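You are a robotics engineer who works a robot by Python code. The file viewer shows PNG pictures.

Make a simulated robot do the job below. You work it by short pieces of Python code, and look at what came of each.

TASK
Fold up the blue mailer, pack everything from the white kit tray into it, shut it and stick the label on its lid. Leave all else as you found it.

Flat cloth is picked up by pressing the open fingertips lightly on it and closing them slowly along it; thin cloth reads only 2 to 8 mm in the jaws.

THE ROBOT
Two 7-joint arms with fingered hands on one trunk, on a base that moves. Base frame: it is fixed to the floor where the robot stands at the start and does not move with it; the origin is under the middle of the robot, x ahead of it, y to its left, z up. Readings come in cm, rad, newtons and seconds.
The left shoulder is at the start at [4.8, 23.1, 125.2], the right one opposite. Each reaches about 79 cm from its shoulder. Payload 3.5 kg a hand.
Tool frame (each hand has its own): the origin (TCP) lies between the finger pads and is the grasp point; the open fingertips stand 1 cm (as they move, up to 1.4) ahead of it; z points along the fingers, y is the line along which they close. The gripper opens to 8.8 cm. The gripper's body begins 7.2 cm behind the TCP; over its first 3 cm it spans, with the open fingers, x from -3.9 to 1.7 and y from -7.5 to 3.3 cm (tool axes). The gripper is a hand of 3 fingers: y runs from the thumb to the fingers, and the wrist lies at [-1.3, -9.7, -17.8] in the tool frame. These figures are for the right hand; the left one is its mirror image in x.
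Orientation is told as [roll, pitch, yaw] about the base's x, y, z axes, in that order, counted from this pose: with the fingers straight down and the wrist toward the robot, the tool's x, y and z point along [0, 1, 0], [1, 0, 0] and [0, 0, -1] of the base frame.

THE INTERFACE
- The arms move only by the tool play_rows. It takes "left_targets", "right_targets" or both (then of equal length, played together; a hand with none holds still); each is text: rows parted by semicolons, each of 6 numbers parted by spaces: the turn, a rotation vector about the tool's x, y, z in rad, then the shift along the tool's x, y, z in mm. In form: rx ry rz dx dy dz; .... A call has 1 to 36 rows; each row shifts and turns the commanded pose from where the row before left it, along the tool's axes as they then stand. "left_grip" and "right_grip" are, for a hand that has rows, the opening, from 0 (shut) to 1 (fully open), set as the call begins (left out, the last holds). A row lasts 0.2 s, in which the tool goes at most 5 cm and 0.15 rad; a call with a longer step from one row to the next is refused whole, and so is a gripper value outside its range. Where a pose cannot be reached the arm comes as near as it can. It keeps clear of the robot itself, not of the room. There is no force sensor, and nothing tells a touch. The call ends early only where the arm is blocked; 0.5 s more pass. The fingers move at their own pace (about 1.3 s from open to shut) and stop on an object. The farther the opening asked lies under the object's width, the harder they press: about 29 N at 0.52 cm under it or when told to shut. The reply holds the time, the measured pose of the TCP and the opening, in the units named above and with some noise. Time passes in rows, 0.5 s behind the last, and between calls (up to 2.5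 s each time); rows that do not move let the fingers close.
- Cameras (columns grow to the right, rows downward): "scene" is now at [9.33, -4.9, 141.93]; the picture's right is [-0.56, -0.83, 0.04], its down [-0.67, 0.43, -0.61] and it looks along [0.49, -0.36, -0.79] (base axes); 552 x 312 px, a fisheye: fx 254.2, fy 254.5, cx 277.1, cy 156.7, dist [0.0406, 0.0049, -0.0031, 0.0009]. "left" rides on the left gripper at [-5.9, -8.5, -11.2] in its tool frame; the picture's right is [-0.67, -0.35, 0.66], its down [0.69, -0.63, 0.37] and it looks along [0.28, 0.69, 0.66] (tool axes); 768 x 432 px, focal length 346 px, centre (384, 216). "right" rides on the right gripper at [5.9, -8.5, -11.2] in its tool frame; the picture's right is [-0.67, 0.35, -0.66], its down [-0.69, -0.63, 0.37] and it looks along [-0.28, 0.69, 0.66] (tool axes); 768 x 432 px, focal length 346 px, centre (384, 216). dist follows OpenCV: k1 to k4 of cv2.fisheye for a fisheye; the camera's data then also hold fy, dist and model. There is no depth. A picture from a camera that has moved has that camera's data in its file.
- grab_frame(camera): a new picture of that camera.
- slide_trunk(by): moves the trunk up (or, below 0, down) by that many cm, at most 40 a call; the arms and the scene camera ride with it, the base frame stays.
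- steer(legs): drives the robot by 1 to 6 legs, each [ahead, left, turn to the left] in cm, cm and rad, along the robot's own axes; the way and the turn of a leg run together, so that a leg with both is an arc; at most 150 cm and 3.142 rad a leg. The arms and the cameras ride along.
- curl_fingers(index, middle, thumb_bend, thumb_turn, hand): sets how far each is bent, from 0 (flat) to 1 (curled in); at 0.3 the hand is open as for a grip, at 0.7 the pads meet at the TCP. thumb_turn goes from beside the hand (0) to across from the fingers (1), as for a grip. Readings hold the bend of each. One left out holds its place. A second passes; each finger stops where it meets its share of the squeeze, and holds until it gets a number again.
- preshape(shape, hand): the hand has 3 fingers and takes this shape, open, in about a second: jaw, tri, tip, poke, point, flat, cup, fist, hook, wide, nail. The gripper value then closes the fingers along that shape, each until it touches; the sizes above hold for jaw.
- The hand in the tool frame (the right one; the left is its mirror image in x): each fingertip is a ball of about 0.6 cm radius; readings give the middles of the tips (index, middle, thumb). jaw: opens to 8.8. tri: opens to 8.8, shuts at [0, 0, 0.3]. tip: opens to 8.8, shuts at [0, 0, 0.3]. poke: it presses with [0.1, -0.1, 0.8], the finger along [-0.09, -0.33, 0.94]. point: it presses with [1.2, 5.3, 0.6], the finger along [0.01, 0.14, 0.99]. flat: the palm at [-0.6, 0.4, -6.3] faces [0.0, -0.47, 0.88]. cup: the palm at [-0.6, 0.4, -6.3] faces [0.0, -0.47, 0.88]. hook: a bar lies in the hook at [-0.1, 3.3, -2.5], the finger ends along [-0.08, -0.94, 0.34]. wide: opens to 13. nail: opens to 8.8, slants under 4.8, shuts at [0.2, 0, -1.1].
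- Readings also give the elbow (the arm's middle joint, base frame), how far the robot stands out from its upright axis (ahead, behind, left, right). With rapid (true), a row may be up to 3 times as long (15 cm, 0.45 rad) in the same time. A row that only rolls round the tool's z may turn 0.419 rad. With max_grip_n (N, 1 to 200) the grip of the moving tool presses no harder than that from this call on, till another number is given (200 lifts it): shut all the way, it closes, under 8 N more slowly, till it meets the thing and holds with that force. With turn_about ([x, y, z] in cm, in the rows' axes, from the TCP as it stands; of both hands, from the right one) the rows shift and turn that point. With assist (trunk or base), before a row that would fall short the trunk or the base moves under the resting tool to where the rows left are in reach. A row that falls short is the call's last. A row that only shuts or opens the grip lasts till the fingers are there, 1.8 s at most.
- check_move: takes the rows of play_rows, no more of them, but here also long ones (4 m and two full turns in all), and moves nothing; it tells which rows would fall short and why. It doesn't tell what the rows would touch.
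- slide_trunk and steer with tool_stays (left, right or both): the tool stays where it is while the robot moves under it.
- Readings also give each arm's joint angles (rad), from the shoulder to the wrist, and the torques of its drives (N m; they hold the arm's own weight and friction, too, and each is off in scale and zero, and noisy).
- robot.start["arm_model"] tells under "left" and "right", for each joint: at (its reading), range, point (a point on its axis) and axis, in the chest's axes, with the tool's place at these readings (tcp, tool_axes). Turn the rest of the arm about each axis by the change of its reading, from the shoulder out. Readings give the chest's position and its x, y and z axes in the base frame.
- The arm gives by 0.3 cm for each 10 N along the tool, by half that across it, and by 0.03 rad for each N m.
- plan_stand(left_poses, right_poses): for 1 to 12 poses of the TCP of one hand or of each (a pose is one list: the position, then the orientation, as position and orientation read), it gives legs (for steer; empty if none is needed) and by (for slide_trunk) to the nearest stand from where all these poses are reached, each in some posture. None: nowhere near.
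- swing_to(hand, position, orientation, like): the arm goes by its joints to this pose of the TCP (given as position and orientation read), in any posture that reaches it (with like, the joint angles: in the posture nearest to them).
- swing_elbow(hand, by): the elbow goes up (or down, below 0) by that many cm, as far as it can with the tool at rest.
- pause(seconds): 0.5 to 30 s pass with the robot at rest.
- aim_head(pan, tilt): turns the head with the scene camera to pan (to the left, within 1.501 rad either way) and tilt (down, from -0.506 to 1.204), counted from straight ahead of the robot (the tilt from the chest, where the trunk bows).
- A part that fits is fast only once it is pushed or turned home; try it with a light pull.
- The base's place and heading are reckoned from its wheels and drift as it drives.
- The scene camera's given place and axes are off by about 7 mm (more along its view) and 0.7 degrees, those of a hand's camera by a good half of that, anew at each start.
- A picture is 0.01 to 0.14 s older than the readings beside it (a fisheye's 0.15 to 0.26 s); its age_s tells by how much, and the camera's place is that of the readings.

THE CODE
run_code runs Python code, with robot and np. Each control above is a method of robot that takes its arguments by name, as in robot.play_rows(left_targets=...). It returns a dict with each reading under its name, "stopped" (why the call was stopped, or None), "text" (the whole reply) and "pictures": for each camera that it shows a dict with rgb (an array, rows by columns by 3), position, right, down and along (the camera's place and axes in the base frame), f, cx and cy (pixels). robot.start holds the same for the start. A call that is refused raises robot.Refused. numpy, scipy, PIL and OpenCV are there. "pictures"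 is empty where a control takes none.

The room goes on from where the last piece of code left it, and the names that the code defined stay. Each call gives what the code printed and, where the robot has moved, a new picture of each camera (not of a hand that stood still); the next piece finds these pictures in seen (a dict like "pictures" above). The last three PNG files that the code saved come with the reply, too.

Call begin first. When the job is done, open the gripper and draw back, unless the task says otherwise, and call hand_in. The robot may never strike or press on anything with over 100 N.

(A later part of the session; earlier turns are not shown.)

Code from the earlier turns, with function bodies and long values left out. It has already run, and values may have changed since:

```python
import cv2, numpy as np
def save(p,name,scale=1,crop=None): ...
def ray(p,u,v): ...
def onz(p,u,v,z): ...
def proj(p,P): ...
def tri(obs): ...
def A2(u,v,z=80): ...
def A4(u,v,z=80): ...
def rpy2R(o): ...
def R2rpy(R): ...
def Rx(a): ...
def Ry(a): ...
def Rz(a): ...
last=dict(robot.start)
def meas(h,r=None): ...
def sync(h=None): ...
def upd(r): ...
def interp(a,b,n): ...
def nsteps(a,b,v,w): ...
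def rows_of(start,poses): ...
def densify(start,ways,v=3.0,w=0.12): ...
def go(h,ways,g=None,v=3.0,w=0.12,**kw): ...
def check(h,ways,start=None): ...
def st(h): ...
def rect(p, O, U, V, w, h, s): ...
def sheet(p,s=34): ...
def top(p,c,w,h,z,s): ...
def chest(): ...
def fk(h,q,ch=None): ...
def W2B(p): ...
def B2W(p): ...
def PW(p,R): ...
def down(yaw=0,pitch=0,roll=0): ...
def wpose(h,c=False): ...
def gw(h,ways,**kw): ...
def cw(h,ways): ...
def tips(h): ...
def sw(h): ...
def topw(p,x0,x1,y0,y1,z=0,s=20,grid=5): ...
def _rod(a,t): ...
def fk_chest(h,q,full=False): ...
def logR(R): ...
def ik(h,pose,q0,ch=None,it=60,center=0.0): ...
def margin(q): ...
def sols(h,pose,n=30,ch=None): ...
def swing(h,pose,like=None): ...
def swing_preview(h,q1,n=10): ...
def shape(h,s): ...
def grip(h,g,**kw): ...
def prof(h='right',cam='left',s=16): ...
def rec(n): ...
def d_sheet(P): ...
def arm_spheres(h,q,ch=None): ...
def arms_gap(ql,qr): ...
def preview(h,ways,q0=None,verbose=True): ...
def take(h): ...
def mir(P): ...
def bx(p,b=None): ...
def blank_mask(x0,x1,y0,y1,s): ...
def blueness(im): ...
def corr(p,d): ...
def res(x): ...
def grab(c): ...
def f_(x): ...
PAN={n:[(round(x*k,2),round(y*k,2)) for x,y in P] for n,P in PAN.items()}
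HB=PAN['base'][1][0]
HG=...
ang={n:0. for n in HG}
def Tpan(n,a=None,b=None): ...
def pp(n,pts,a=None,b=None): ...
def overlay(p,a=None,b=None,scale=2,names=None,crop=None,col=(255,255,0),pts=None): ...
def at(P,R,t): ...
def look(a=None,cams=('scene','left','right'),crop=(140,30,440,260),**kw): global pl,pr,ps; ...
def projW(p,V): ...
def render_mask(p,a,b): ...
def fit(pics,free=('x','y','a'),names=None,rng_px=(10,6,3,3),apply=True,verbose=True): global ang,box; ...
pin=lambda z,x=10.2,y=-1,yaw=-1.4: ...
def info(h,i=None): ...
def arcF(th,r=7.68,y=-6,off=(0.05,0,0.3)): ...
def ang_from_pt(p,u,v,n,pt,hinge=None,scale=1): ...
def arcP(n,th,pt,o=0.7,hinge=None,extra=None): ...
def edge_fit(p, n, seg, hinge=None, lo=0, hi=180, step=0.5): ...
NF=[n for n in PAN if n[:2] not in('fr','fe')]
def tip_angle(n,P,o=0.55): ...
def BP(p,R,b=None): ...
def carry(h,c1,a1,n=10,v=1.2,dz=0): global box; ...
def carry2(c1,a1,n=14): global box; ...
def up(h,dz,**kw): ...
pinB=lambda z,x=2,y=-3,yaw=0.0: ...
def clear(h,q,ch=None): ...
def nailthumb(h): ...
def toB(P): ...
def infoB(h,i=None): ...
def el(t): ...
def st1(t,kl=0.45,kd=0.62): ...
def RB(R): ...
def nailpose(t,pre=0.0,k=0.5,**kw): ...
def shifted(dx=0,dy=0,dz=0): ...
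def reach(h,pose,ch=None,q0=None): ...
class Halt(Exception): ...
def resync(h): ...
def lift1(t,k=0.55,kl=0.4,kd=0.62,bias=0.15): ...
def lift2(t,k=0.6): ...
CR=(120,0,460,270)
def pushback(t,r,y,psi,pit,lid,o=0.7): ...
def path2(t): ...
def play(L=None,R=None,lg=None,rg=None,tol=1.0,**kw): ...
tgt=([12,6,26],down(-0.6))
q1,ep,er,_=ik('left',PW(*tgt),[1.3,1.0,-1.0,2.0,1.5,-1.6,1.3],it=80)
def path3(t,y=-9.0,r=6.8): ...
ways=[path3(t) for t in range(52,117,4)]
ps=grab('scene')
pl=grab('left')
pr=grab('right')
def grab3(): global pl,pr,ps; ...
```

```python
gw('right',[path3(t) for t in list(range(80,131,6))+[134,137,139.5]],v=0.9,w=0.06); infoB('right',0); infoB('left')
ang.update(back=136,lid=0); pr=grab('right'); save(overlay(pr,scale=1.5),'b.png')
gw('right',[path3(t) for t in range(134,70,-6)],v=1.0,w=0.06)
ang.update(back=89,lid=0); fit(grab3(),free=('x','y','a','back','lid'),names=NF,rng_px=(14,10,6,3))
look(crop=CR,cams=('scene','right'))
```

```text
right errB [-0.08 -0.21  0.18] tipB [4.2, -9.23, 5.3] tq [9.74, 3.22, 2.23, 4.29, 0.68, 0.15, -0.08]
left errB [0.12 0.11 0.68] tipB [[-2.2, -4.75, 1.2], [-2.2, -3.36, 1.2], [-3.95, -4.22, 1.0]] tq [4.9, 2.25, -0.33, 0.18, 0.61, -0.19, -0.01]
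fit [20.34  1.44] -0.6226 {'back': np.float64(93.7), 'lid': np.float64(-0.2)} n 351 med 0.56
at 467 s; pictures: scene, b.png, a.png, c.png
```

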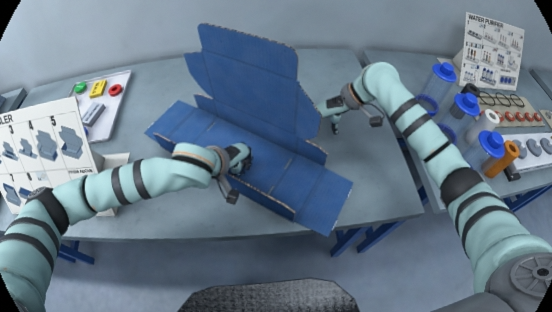

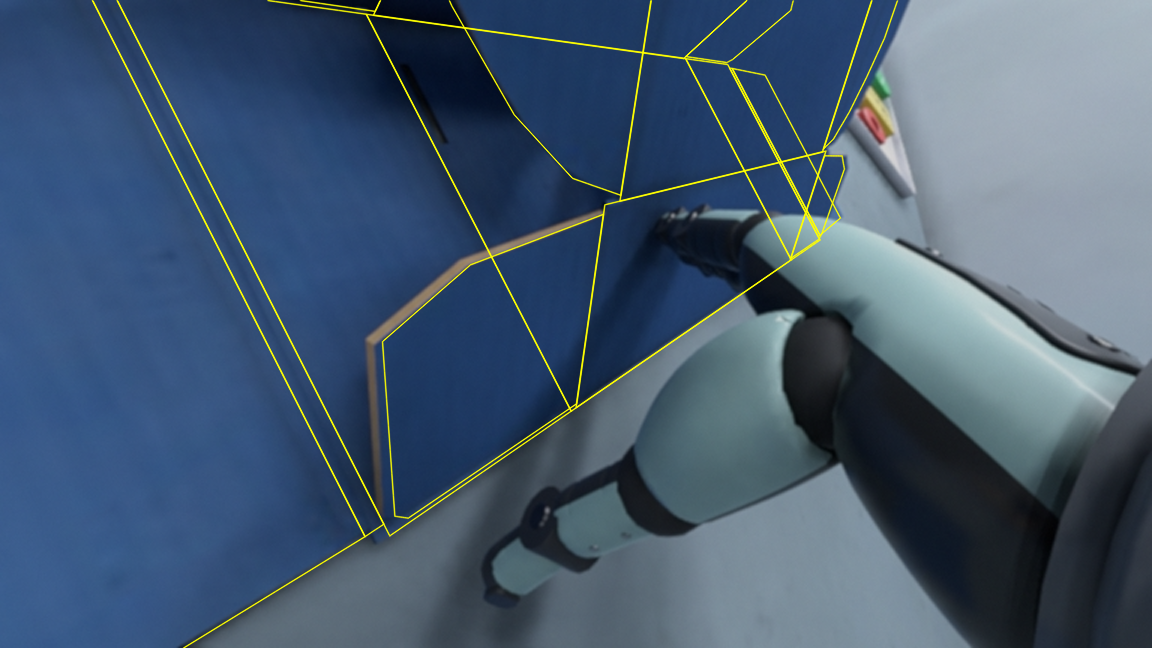

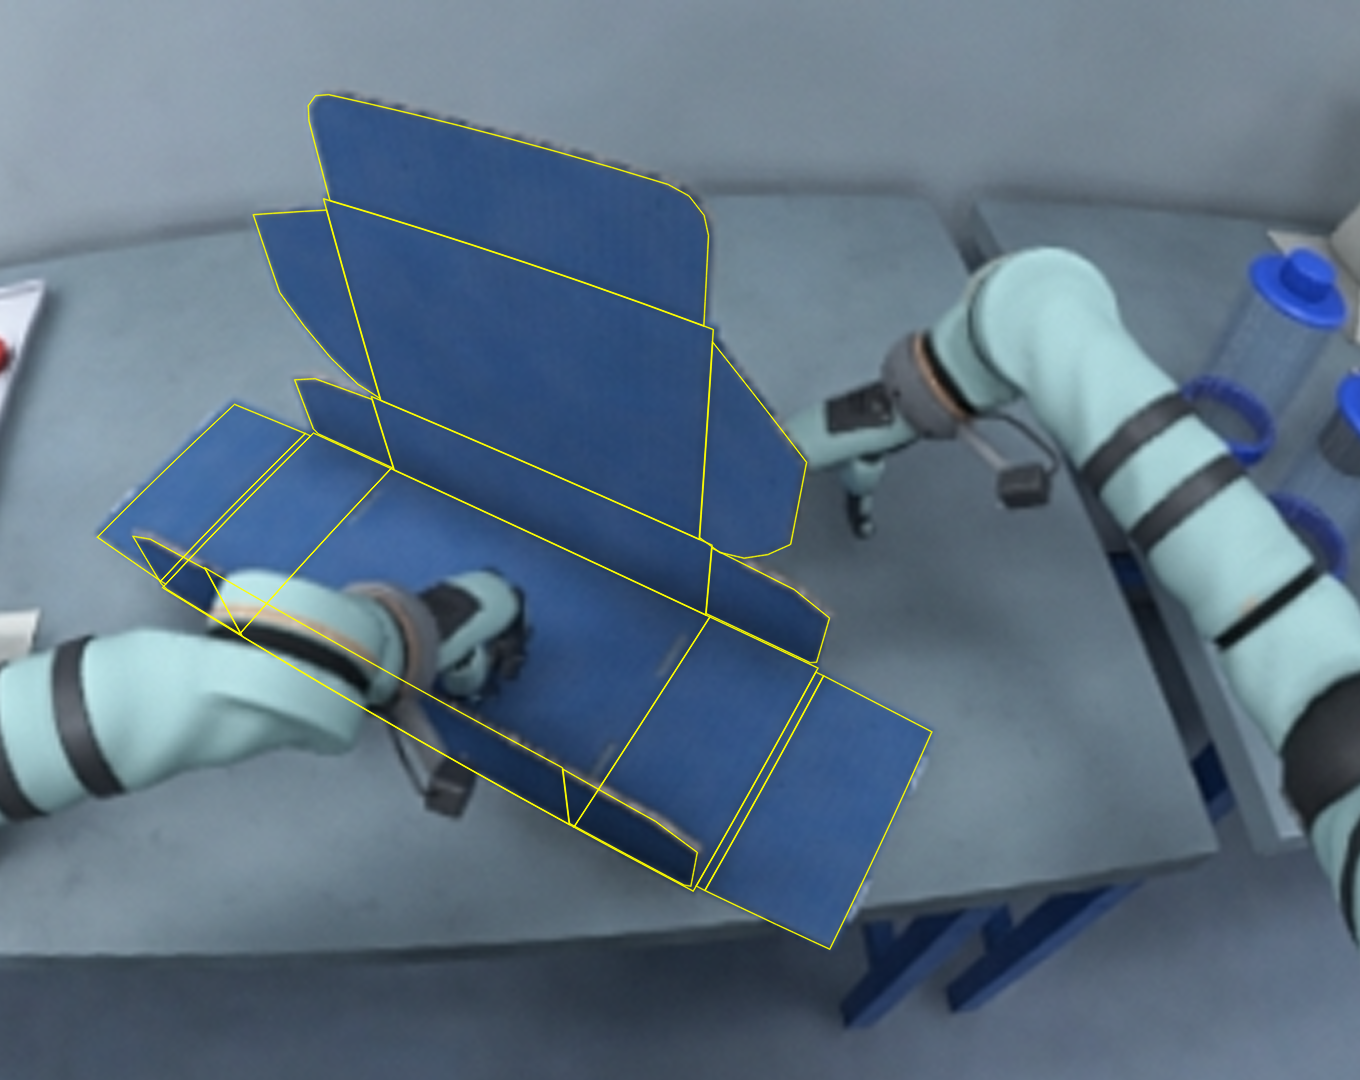

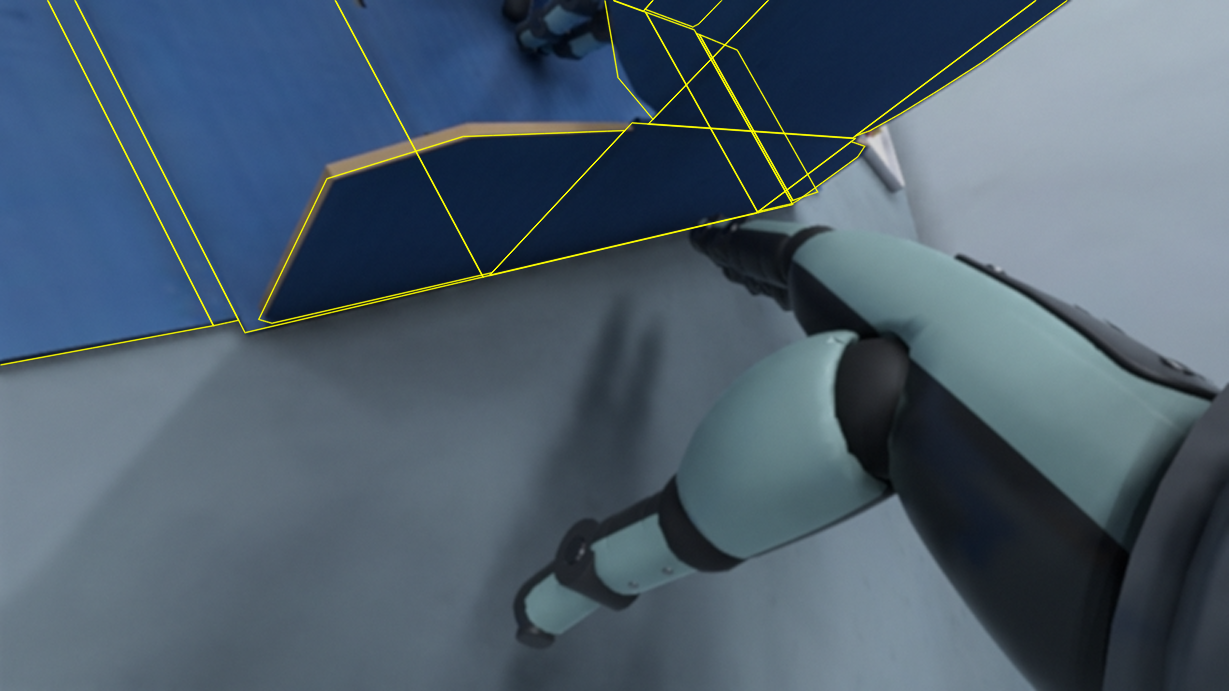

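```python
gw('right',[BP([13,-24,9],down(1.8,-0.05)),BP([10,-27,18.5],down(0.9))],v=2.5)
shape('right','jaw'); grip('right',0.62); upd(robot.pause(seconds=0.5)); jI,jM,jT=[np.array(t) for t in last['right_fingertips']]; print(jI,jM,jT)
fit(grab3(),free=('x','y','a','back','lid','dustR'),names=NF)
xl=toB(pp('lid',[HB+18.3,-11.5]))[0]; print(xl)
d=jI-jT; off=np.arctan2(d[0],d[1])
def twist(al,dx=0.8,y=-11.0,z=18.5):
    return at(bx([xl+dx,y,z]),RB(down(np.radians(90-al)-off)),jI)
ways=[twist(55,1.6,-20),twist(55,1.6,-11),twist(50,0.8)]
preview('right',ways+[twist(a) for a in range(40,-12,-10)])
gw('right',ways,v=1.5); infoB('right')
look(crop=CR,cams=('scene','right'))
```

```text
[0.47 3.3  0.44] [-0.92  3.3   0.28] [ 0.02 -3.4   0.31]
fit [20.34  1.35] -0.6265 {'back': np.float64(94.0), 'lid': np.float64(-0.5), 'dustR': np.float64(26.0)} n 291 med 0.44
7.299724057688171
right preview {'sheet': 38.6, 'table': 18.9, 'jars': 8.0, 'wall': 48.8} gap 10.9 ikerr 0.02 margin 0.14 q [ 0.95  0.82 -0.49  1.86  1.8  -1.67  0.39]
right errB [-0.15 -0.07 -0.02] tipB [[7.95, -11.07, 18.49], [8.77, -12.19, 18.65], [2.81, -15.39, 18.6]] tq [12.7, 3.98, 5.5, 1.8, -0.55, 0.2, 0.01]
at 475 s; pictures: scene, right, a.png, c.png
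```

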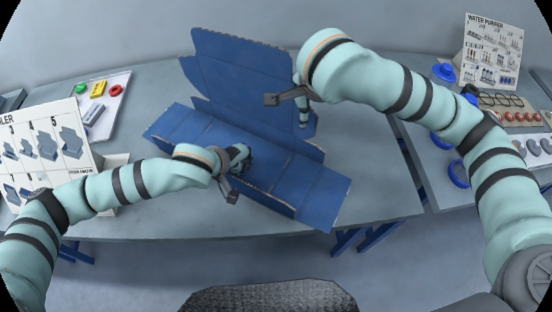

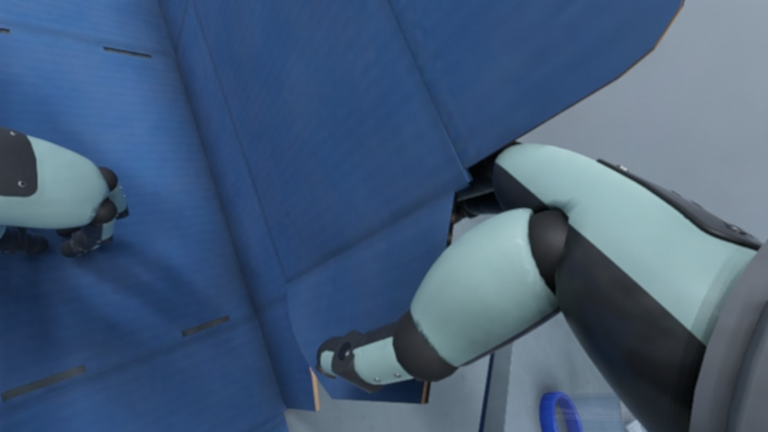

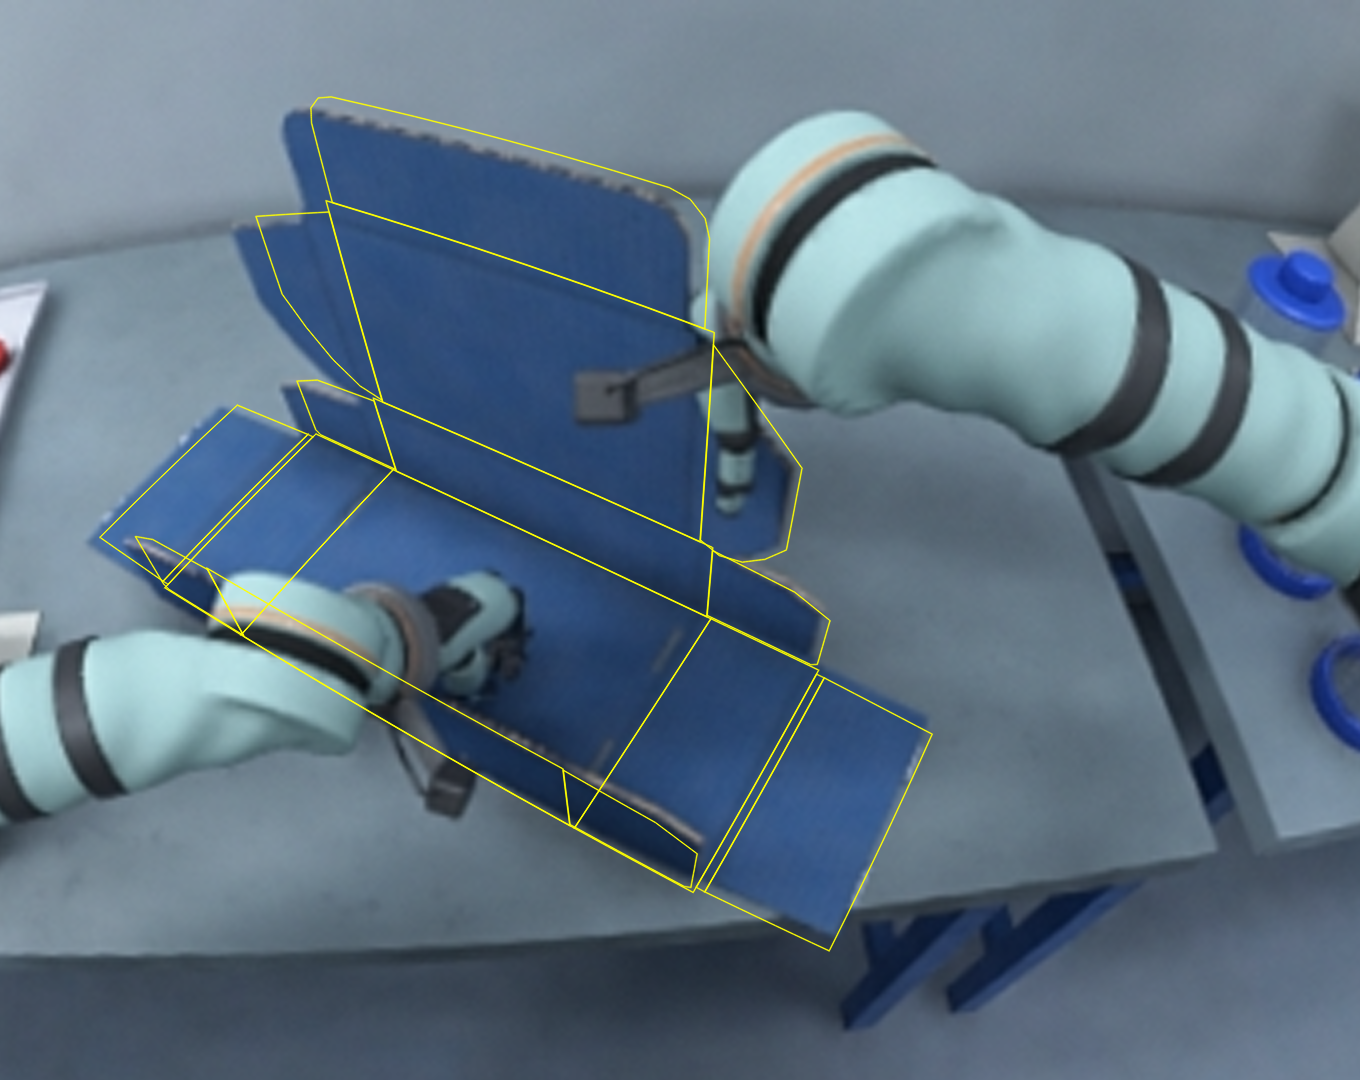

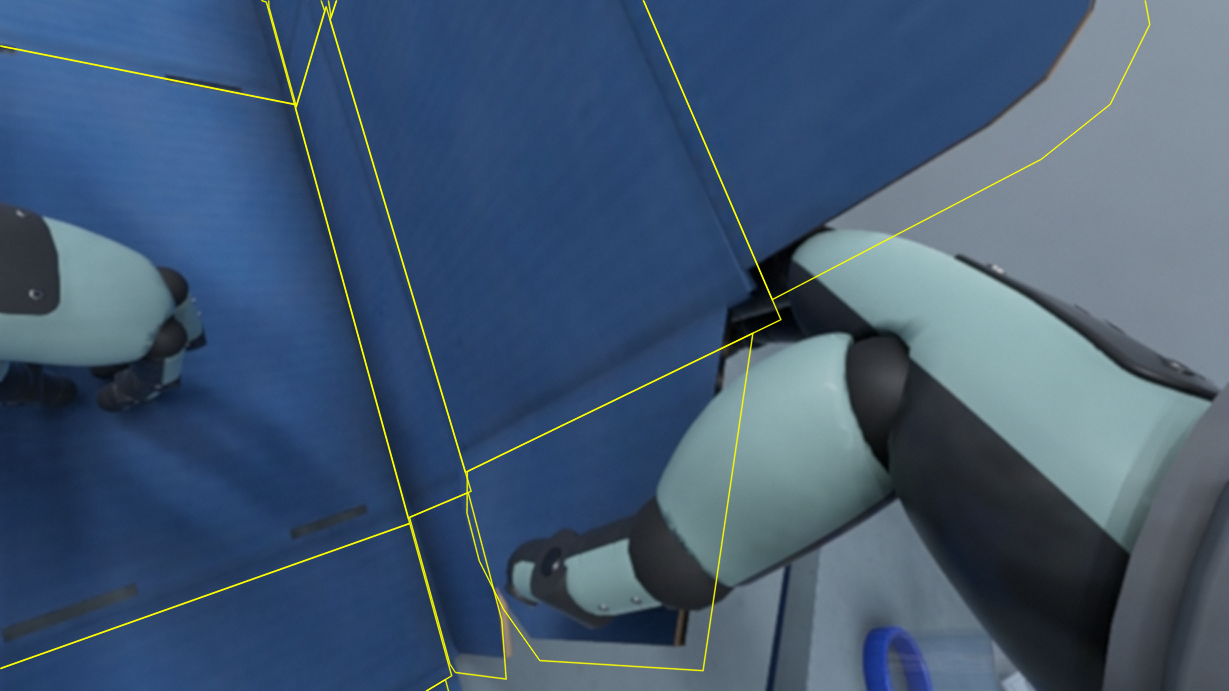

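```python
print(PAN['outerR'],PAN['innerR'],PAN['fearR'],PAN['bearR'],PAN['dustR'],PAN['tuck'],PAN['lid'])
print(HG)
look(crop=CR)
```

```text
[(np.float64(-8.47), np.float64(-13.1)), (np.float64(8.47), np.float64(-13.1)), (np.float64(8.47), np.float64(-20.87)), (np.float64(-8.47), np.float64(-20.87))] [(np.float64(-8.12), np.float64(-21.42)), (np.float64(8.12), np.float64(-21.42)), (np.float64(7.83), np.float64(-29.1)), (np.float64(-7.83), np.float64(-29.1))] [(np.float64(-8.66), np.float64(-12.8)), (np.float64(-8.66), np.float64(-20.28)), (np.float64(-9.06), np.float64(-20.68)), (np.float64(-14.42), np.float64(-20.68)), (np.float64(-15.61), np.float64(-18.22)), (np.float64(-16.0), np.float64(-12.8))] [(np.float64(8.66), np.float64(-12.8)), (np.float64(8.66), np.float64(-20.28)), (np.float64(9.06), np.float64(-20.68)), (np.float64(14.42), np.float64(-20.68)), (np.float64(15.61), np.float64(-18.22)), (np.float64(16.0), np.float64(-12.8))] [(np.float64(16.49), np.float64(-11.96)), (np.float64(17.03), np.float64(-13.78)), (np.float64(18.71), np.float64(-15.75)), (np.float64(20.97), np.float64(-17.43)), (np.float64(23.43), np.float64(-18.81)), (np.float64(29.79), np.float64(-18.81)), (np.float64(32.0), np.float64(-11.96))] [(np.float64(32.79), np.float64(11.47)), (np.float64(38.01), np.float64(11.47)), (np.float64(38.99), np.float64(11.22)), (np.float64(39.73), np.float64(10.49)), (np.float64(39.98), np.float64(9.5)), (np.float64(39.98), np.float64(-9.5)), (np.float64(39.73), np.float64(-10.49)), (np.float64(38.99), np.float64(-11.22)), (np.float64(38.01), np.float64(-11.47)), (np.float64(32.79), np.float64(-11.47))] [(np.float64(16.3), np.float64(-11.96)), (np.float64(16.3), np.float64(11.96)), (np.float64(32.79), np.float64(11.96)), (np.float64(32.79), np.float64(-11.96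))]
{'front': ('base', (np.float64(-8.47), 0), (0, 1)), 'back': ('base', (np.float64(8.47), 0), (0, -1)), 'lid': ('back', (np.float64(16.3), 0), (0, -1)), 'tuck': ('lid', (np.float64(32.79), 0), (0, -1)), 'fearL': ('front', (0, np.float64(12.8)), (1, 0)), 'bearL': ('back', (0, np.float64(12.8)), (1, 0)), 'outerL': ('base', (0, np.float64(13.1)), (1, 0)), 'spineL': ('outerL', (0, np.float64(20.87)), (1, 0)), 'innerL': ('spineL', (0, np.float64(21.42)), (1, 0)), 'dustL': ('lid', (0, np.float64(11.96)), (1, 0)), 'fearR': ('front', (0, np.float64(-12.8)), (-1, 0)), 'bearR': ('back', (0, np.float64(-12.8)), (-1, 0)), 'outerR': ('base', (0, np.float64(-13.1)), (-1, 0)), 'spineR': ('outerR', (0, np.float64(-20.87)), (-1, 0)), 'innerR': ('spineR', (0, np.float64(-21.42)), (-1, 0)), 'dustR': ('lid', (0, np.float64(-11.96)), (-1, 0))}
at 475 s; pictures: a.png, b.png, c.png
```

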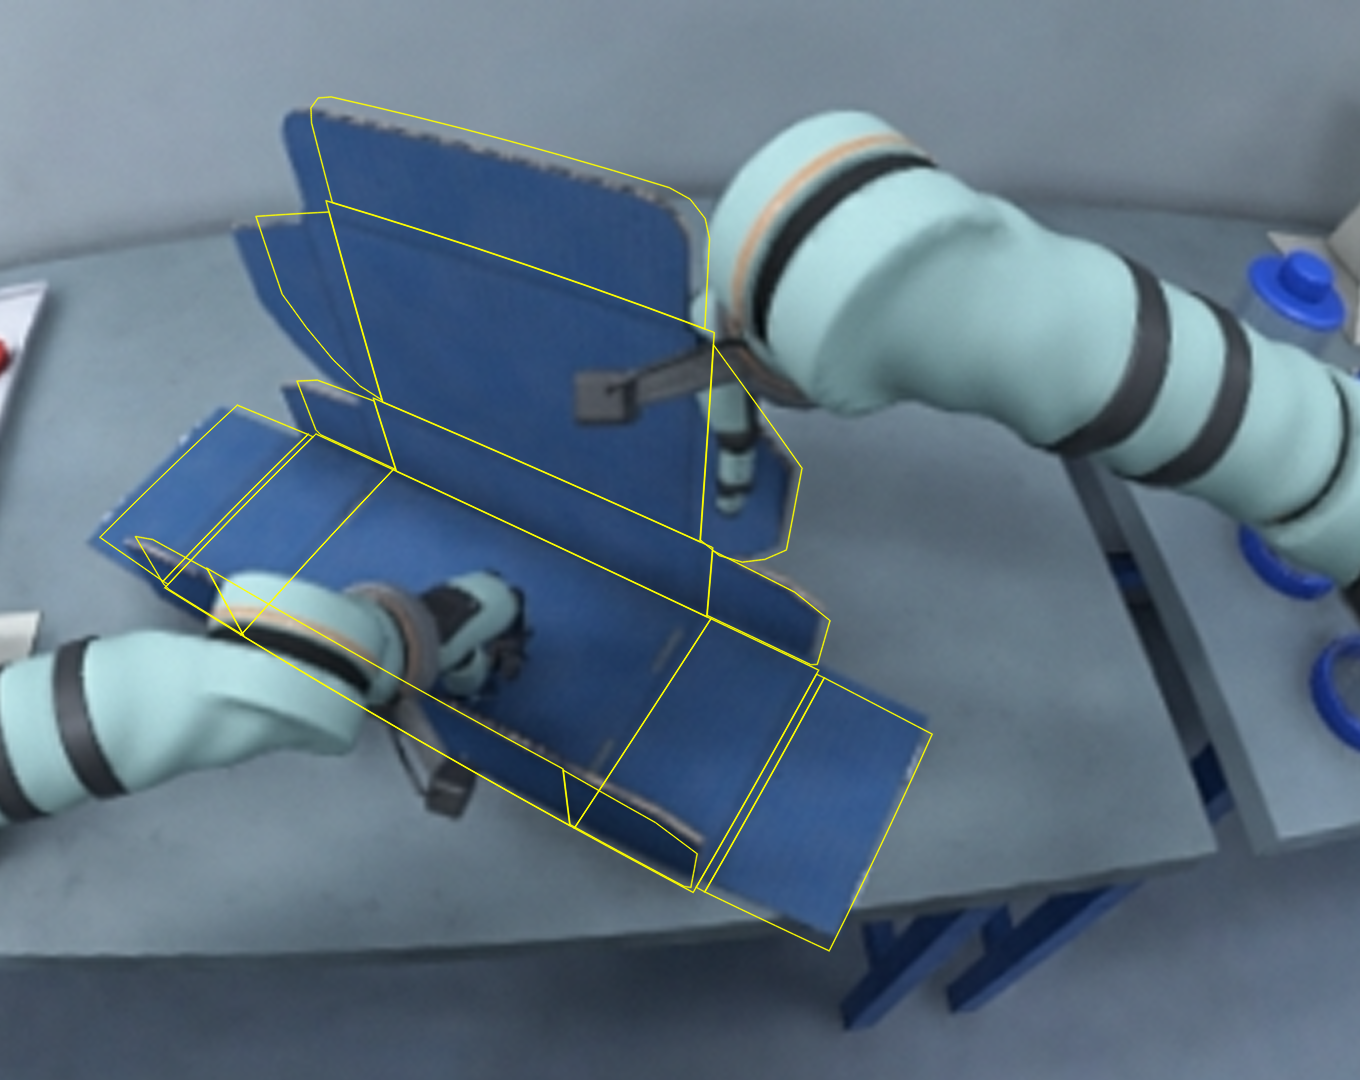

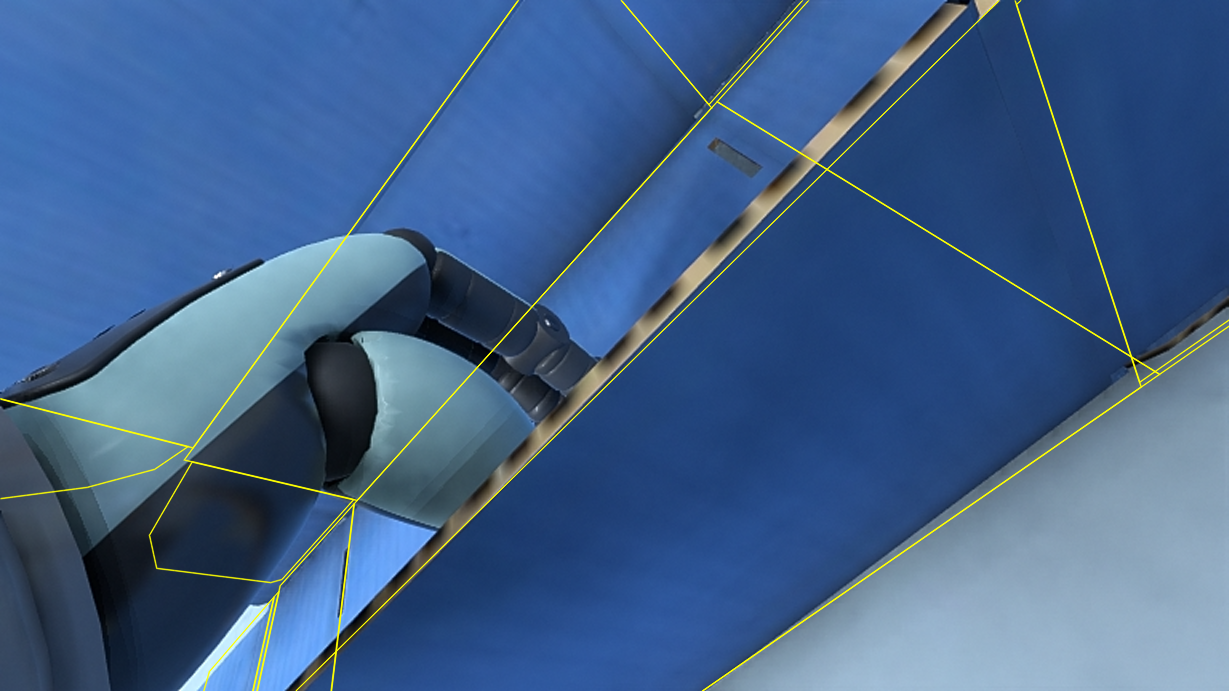

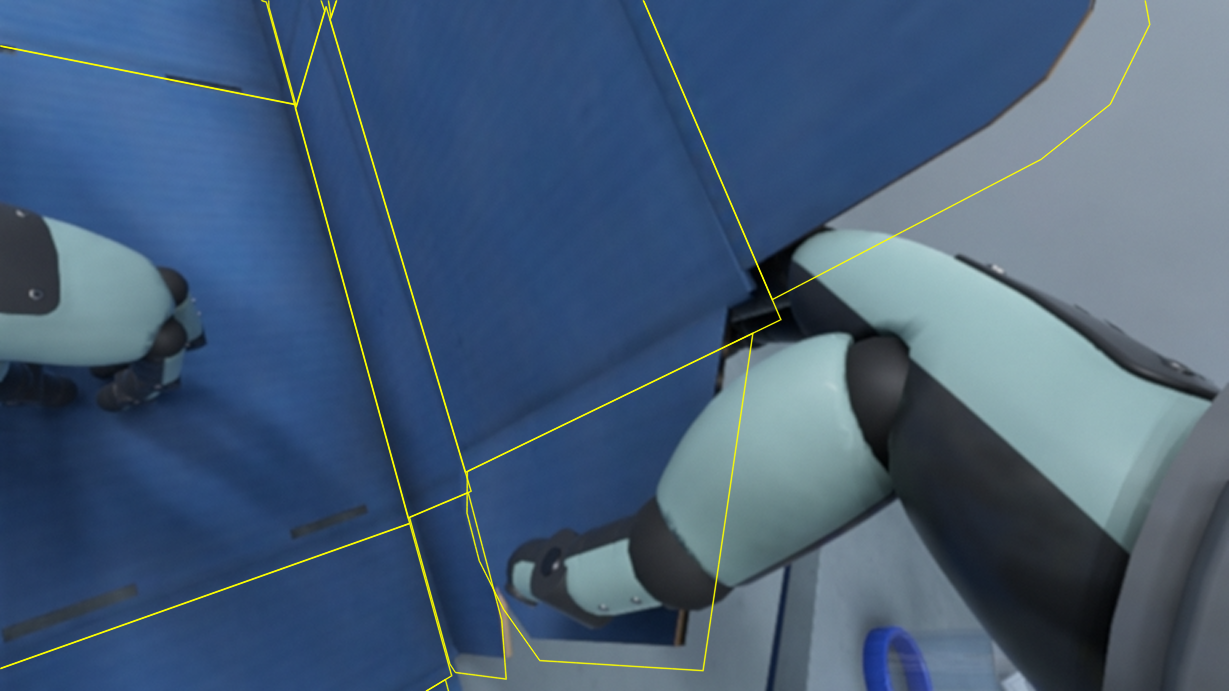

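```python
def twist2(al,lean=0.45,dx=0.8,y=-11.0,z=20.0):
    return at(bx([xl+dx,y,z]),RB(Rx(lean)@down(np.radians(90-al)-off)),jI)
for al in (50,20,-10):
    p,R=twist2(al); T=toB(p+np.array(last['right_fingertips'])@R.T); print(al,T.round(1).tolist(), toB(p+R@np.array([0,3,-8])).round(1))
preview('right',[twist2(50),twist2(20),twist2(-10)])
gw('right',[twist2(50)],v=1.5,w=0.08)
infoB('right')
look(crop=CR)
fit([ps,pr],free=('x','y','a','back','lid','dustR'),names=NF)
look(crop=CR)
```

```text
50 [[8.1, -11.0, 20.0], [8.9, -12.1, 19.7], [3.0, -14.9, 18.2]] [  8.1 -15.2  27.4]
20 [[8.1, -11.0, 20.0], [9.4, -11.6, 19.9], [5.8, -16.7, 17.4]] [  8.4 -15.1  27.4]
-10 [[8.1, -11.0, 20.0], [9.5, -10.9, 20.2], [9.3, -17.0, 17.2]] [  8.6 -14.9  27.5]
right preview {'sheet': 40.9, 'table': 15.9, 'jars': 7.2, 'wall': 50.6} gap 12.2 ikerr 0.02 margin 0.2 q [ 0.93  1.22 -0.85  2.01  1.68 -0.56 -0.08]
right errB [-0.16 -0.16 -0.07] tipB [[7.94, -11.15, 19.93], [8.76, -12.23, 19.58], [2.8, -15.1, 18.17]] tq [9.8, 5.03, 4.21, 2.12, -0.45, 0.15, 0.08]
fit [20.58  1.65] -0.596 {'back': np.float64(96.2), 'lid': np.float64(-2.1), 'dustR': np.float64(24.5)} n 265 med 0.35
at 477 s; pictures: scene, right, a.png, b.png, c.png
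```

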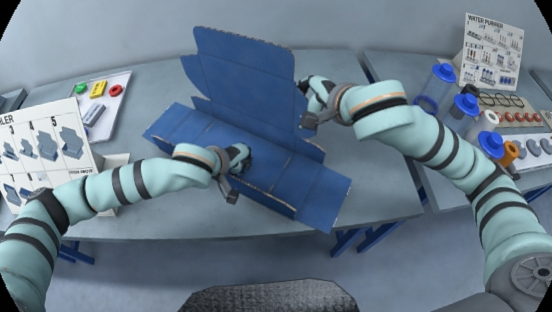

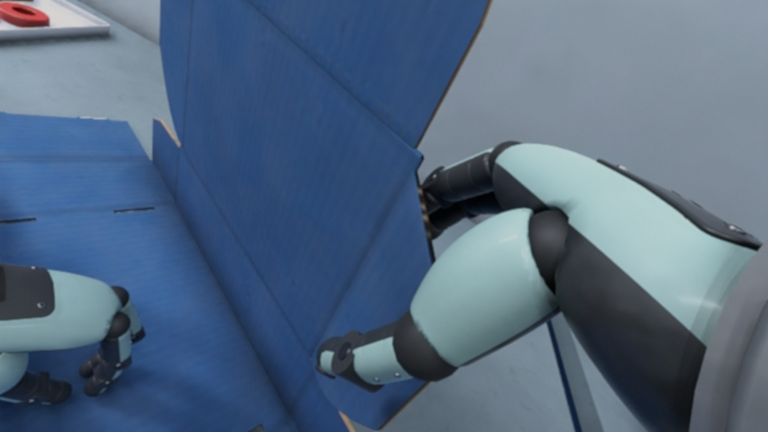

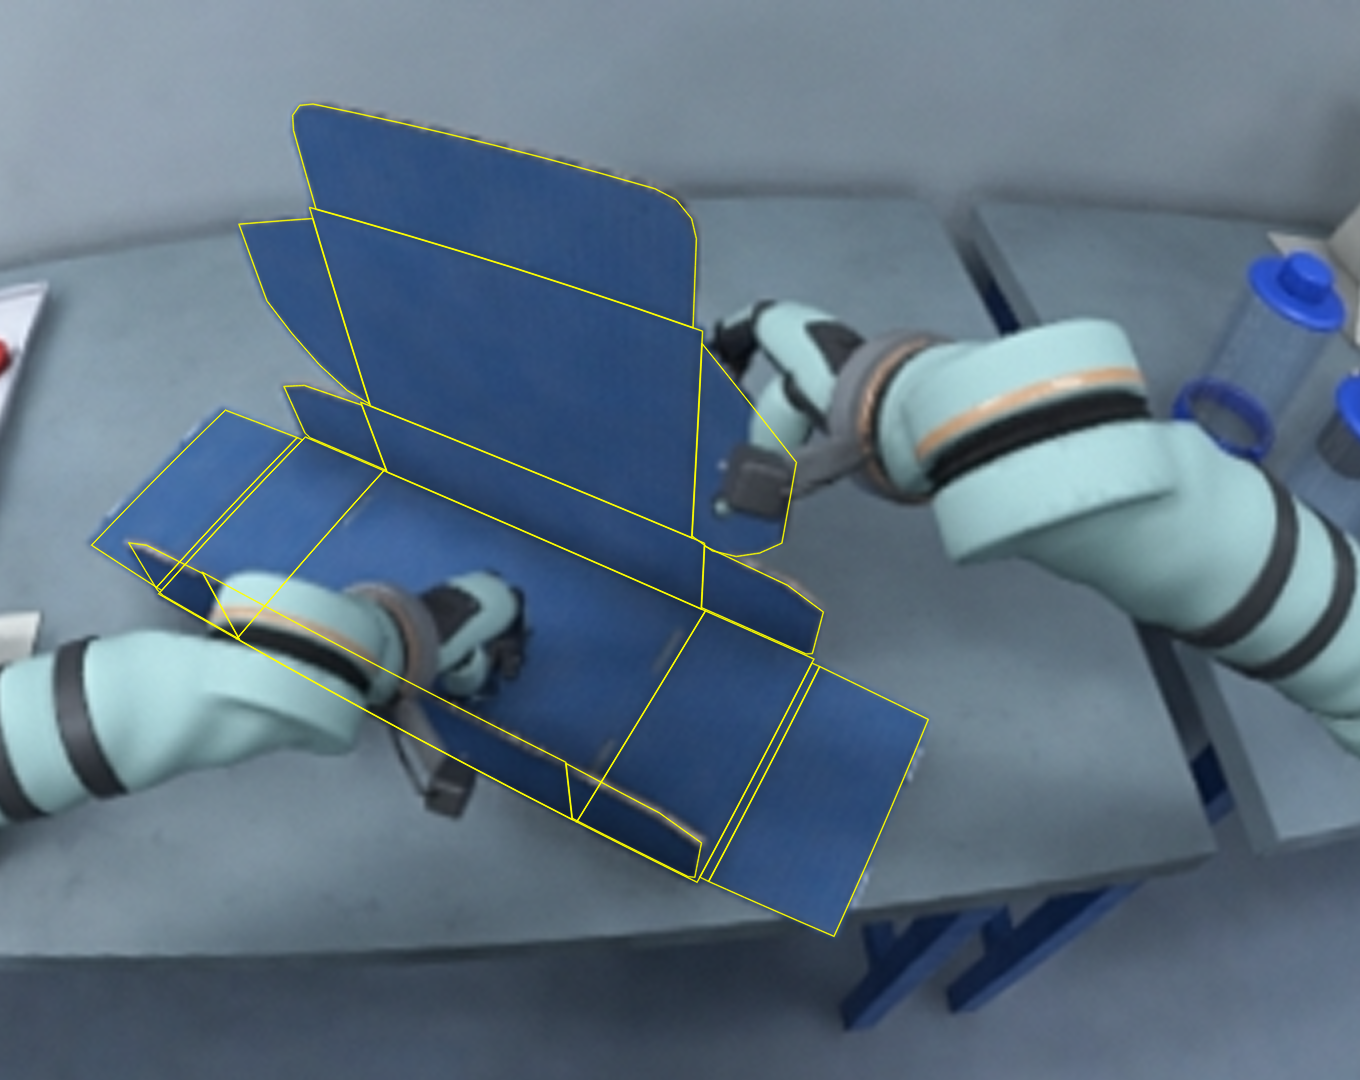

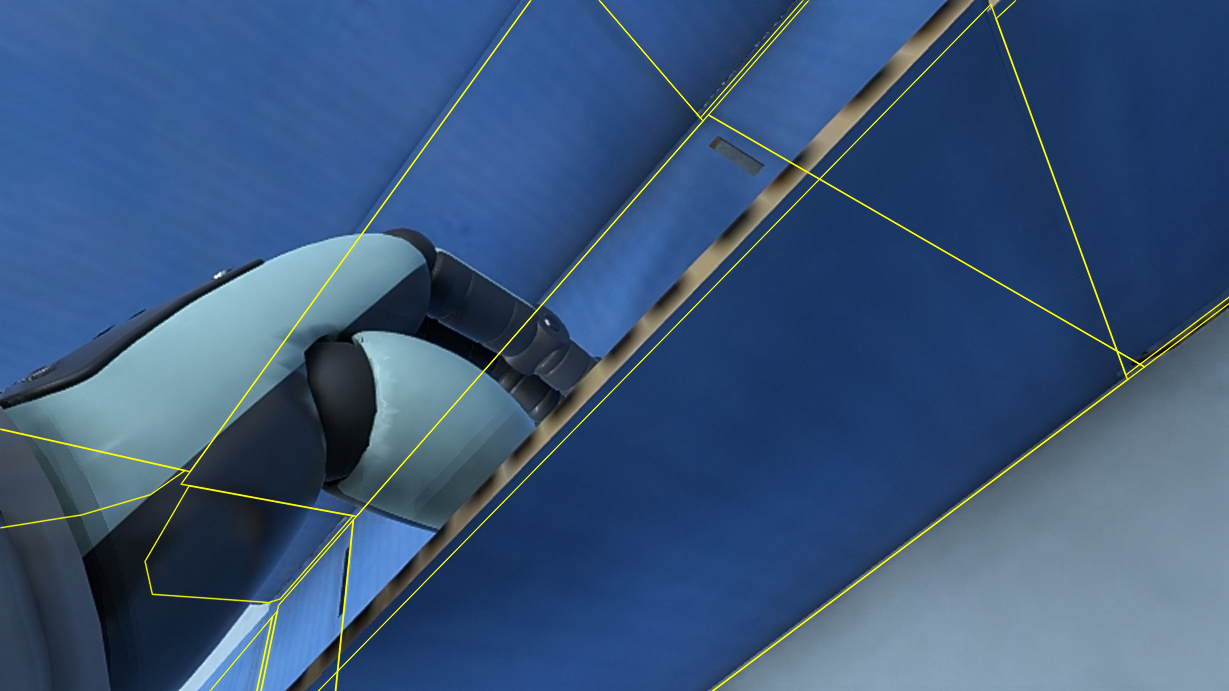

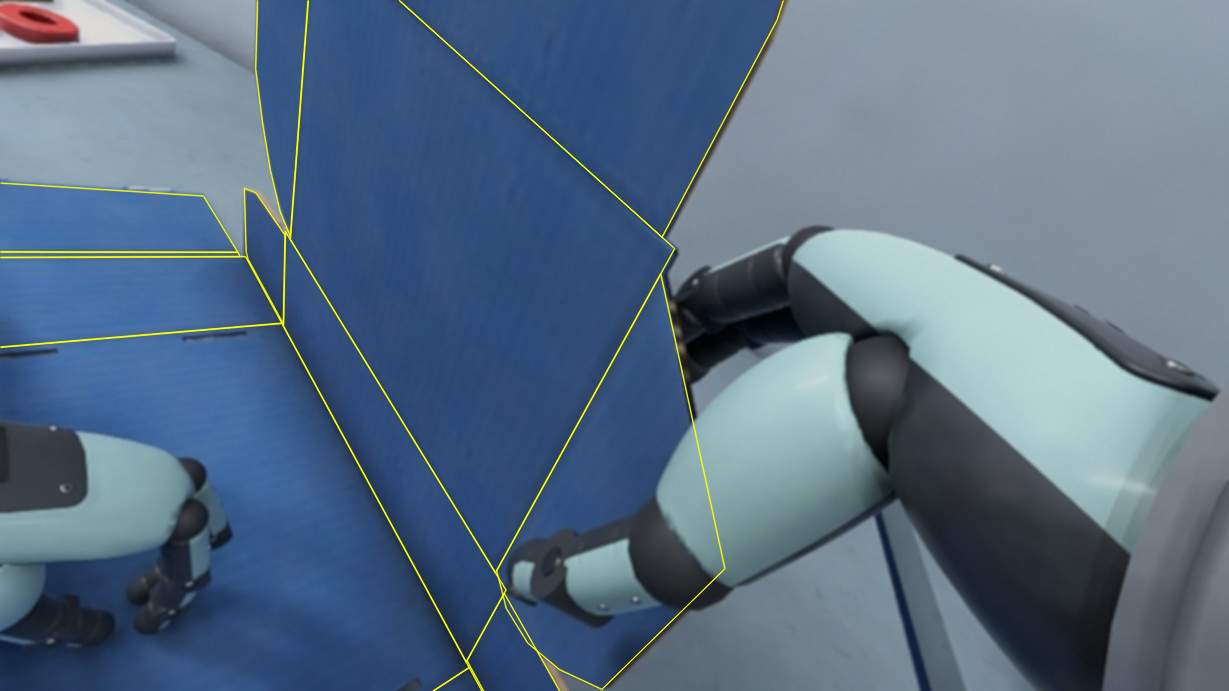

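```python
xl=7.0
gw('right',[twist2(a,y=-10.7) for a in (45,35,25,15,5,-5)],v=1.5,w=0.06)
infoB('right')
look(crop=CR)
fit([ps,pr],free=('x','y','a','back','lid','dustR'),names=NF)
look(crop=CR,cams=('scene','right'))
```

```text
right errB [-0.14 -0.08  0.05] tipB [[7.69, -10.91, 20.05], [9.07, -10.83, 20.23], [8.01, -16.68, 17.32]] tq [10.58, 7.66, 5.57, 1.71, -0.24, 0.29, -0.03]
fit [20.64  1.74] -0.5955 {'back': np.float64(95.2), 'lid': np.float64(-0.7), 'dustR': np.float64(27.1)} n 295 med 0.3
at 481 s; pictures: scene, right, b.png, a.png, c.png
```

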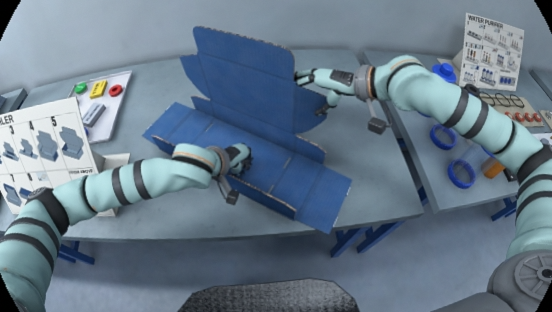

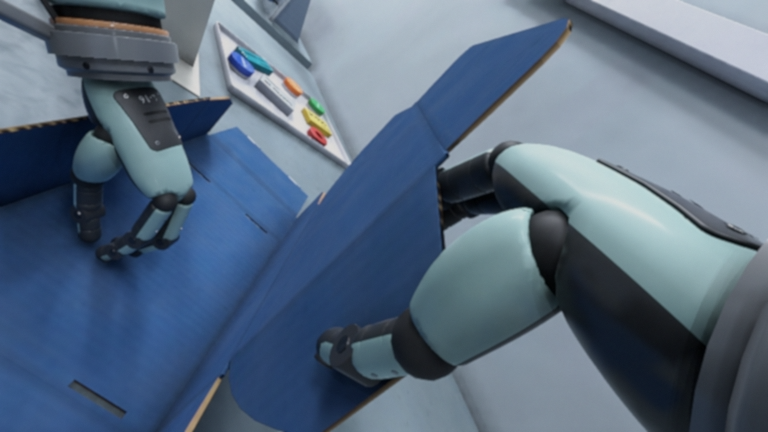

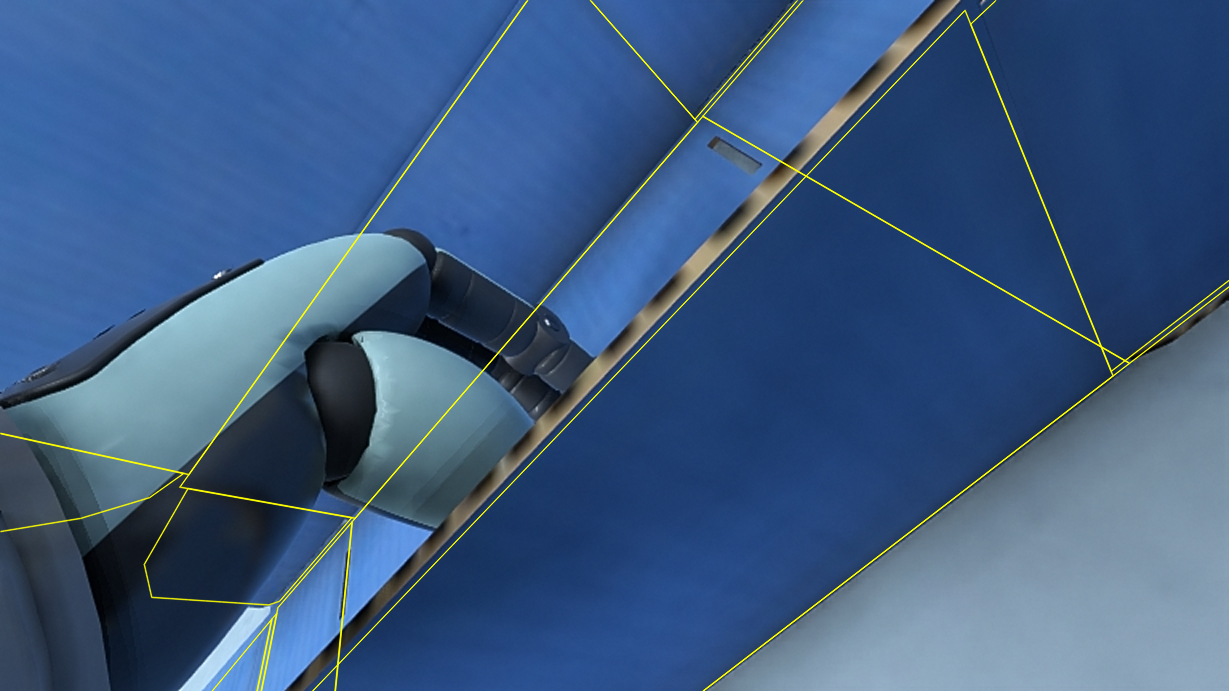

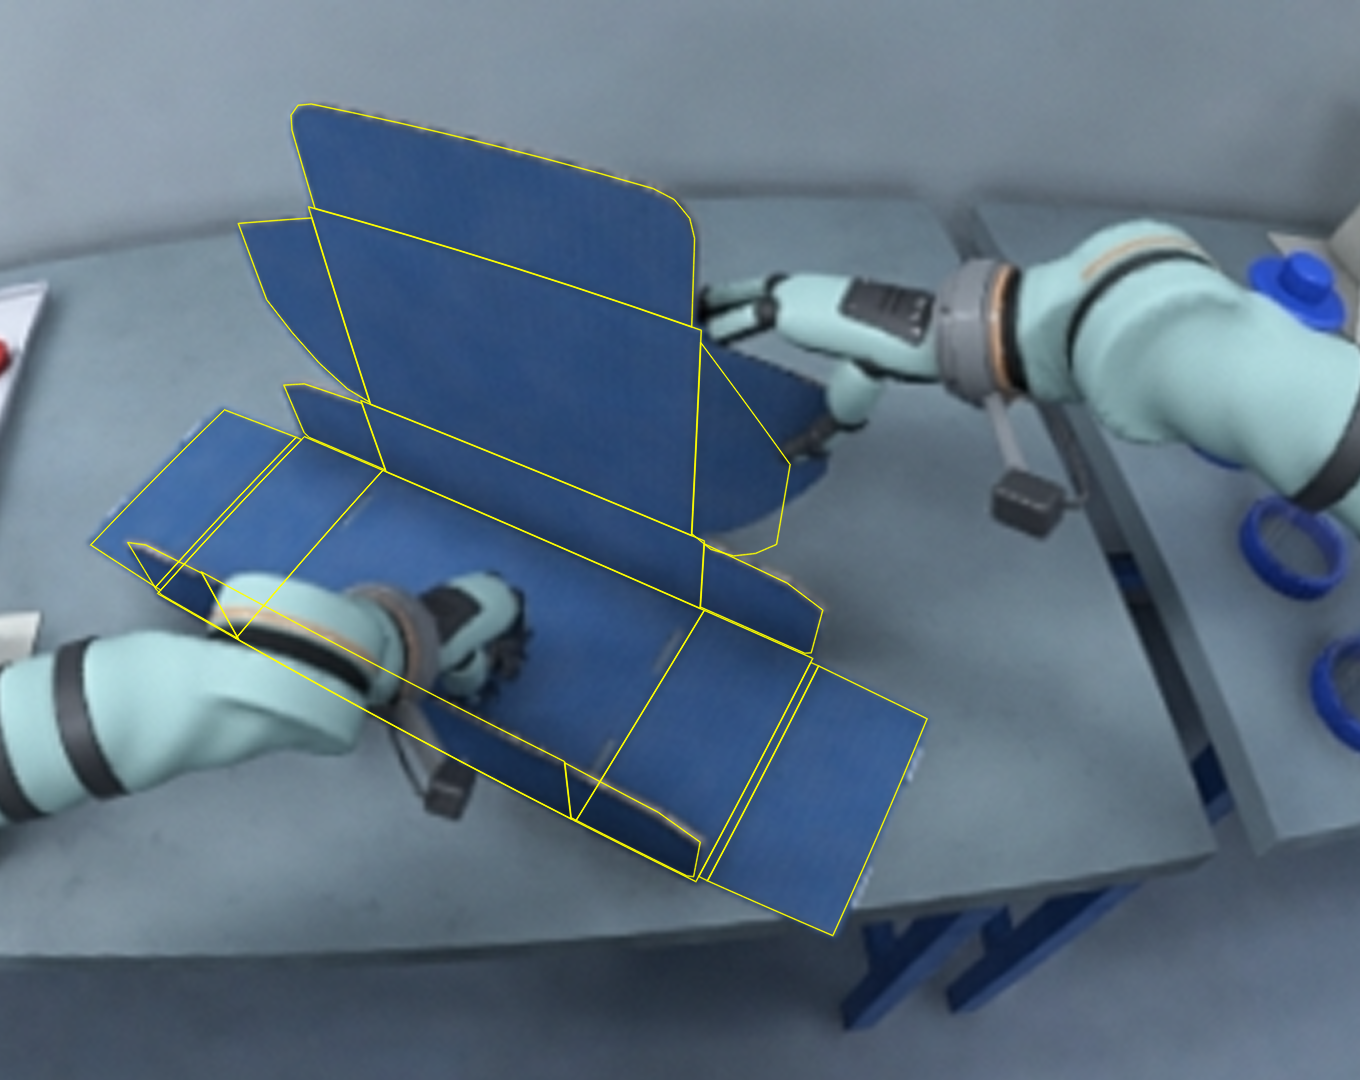

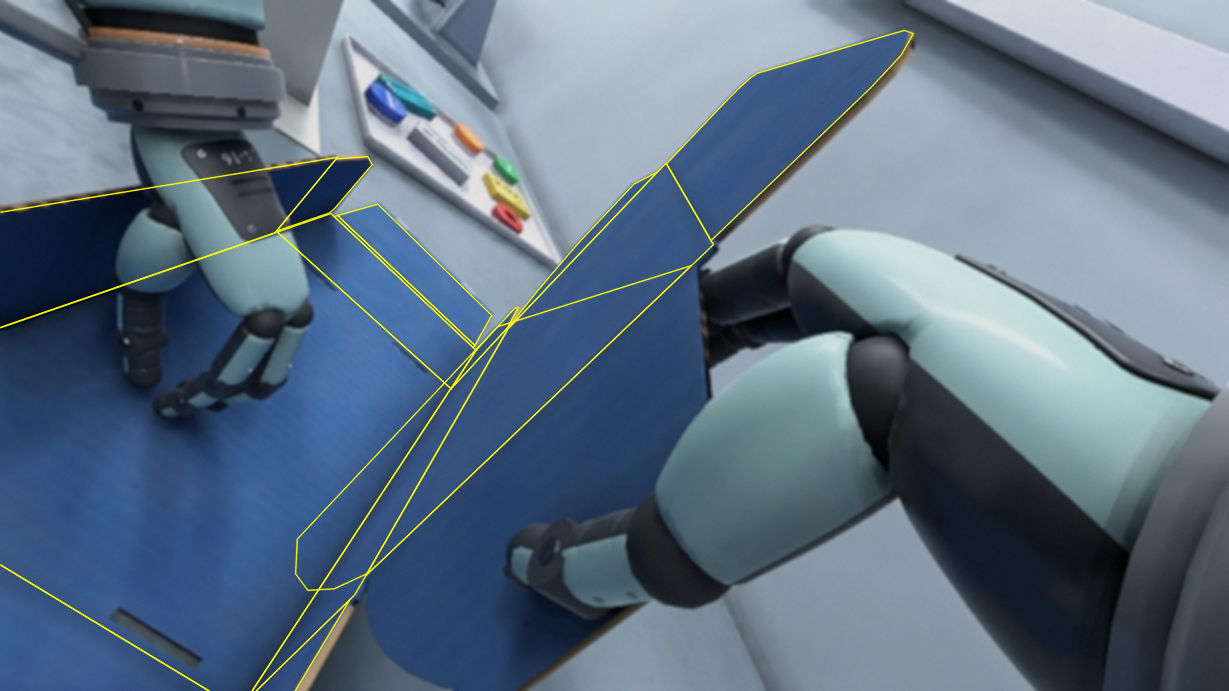

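```python
ang['dustR']=-20
fit([ps,pr],free=('back','lid','dustR'),names=NF)
gw('right',[twist2(a,y=-10.7) for a in (-10,-15)],v=1.5,w=0.06)
infoB('right')
look(crop=CR); ang['dustR']-=9
fit([ps,pr],free=('x','y','a','back','lid','dustR'),names=NF)
gw('right',[twist2(a,y=-10.7) for a in (-5,10,25)],v=1.5,w=0.08)
look(crop=CR); ang['dustR']=0
fit([ps,pr],free=('x','y','a','back','lid','dustR'),names=NF)
look(crop=CR,cams=('scene','right'))
```

```text
fit [20.64  1.74] -0.5955 {'back': np.float64(95.2), 'lid': np.float64(-0.7), 'dustR': np.float64(-21.9)} n 321 med 0.35
right errB [-0.07 -0.17  0.05] tipB [[7.81, -10.94, 20.25], [9.09, -10.7, 20.31], [9.13, -16.62, 17.45]] tq [11.22, 7.6, 4.99, 1.05, -0.26, 0.14, -0.16]
fit [20.56  1.63] -0.5949 {'back': np.float64(95.2), 'lid': np.float64(0.2), 'dustR': np.float64(-31.8)} n 392 med 0.43
fit [20.51  1.72] -0.5941 {'back': np.float64(95.2), 'lid': np.float64(-0.5), 'dustR': np.float64(-7.8)} n 297 med 0.37
at 485 s; pictures: scene, right, b.png, a.png, c.png
```

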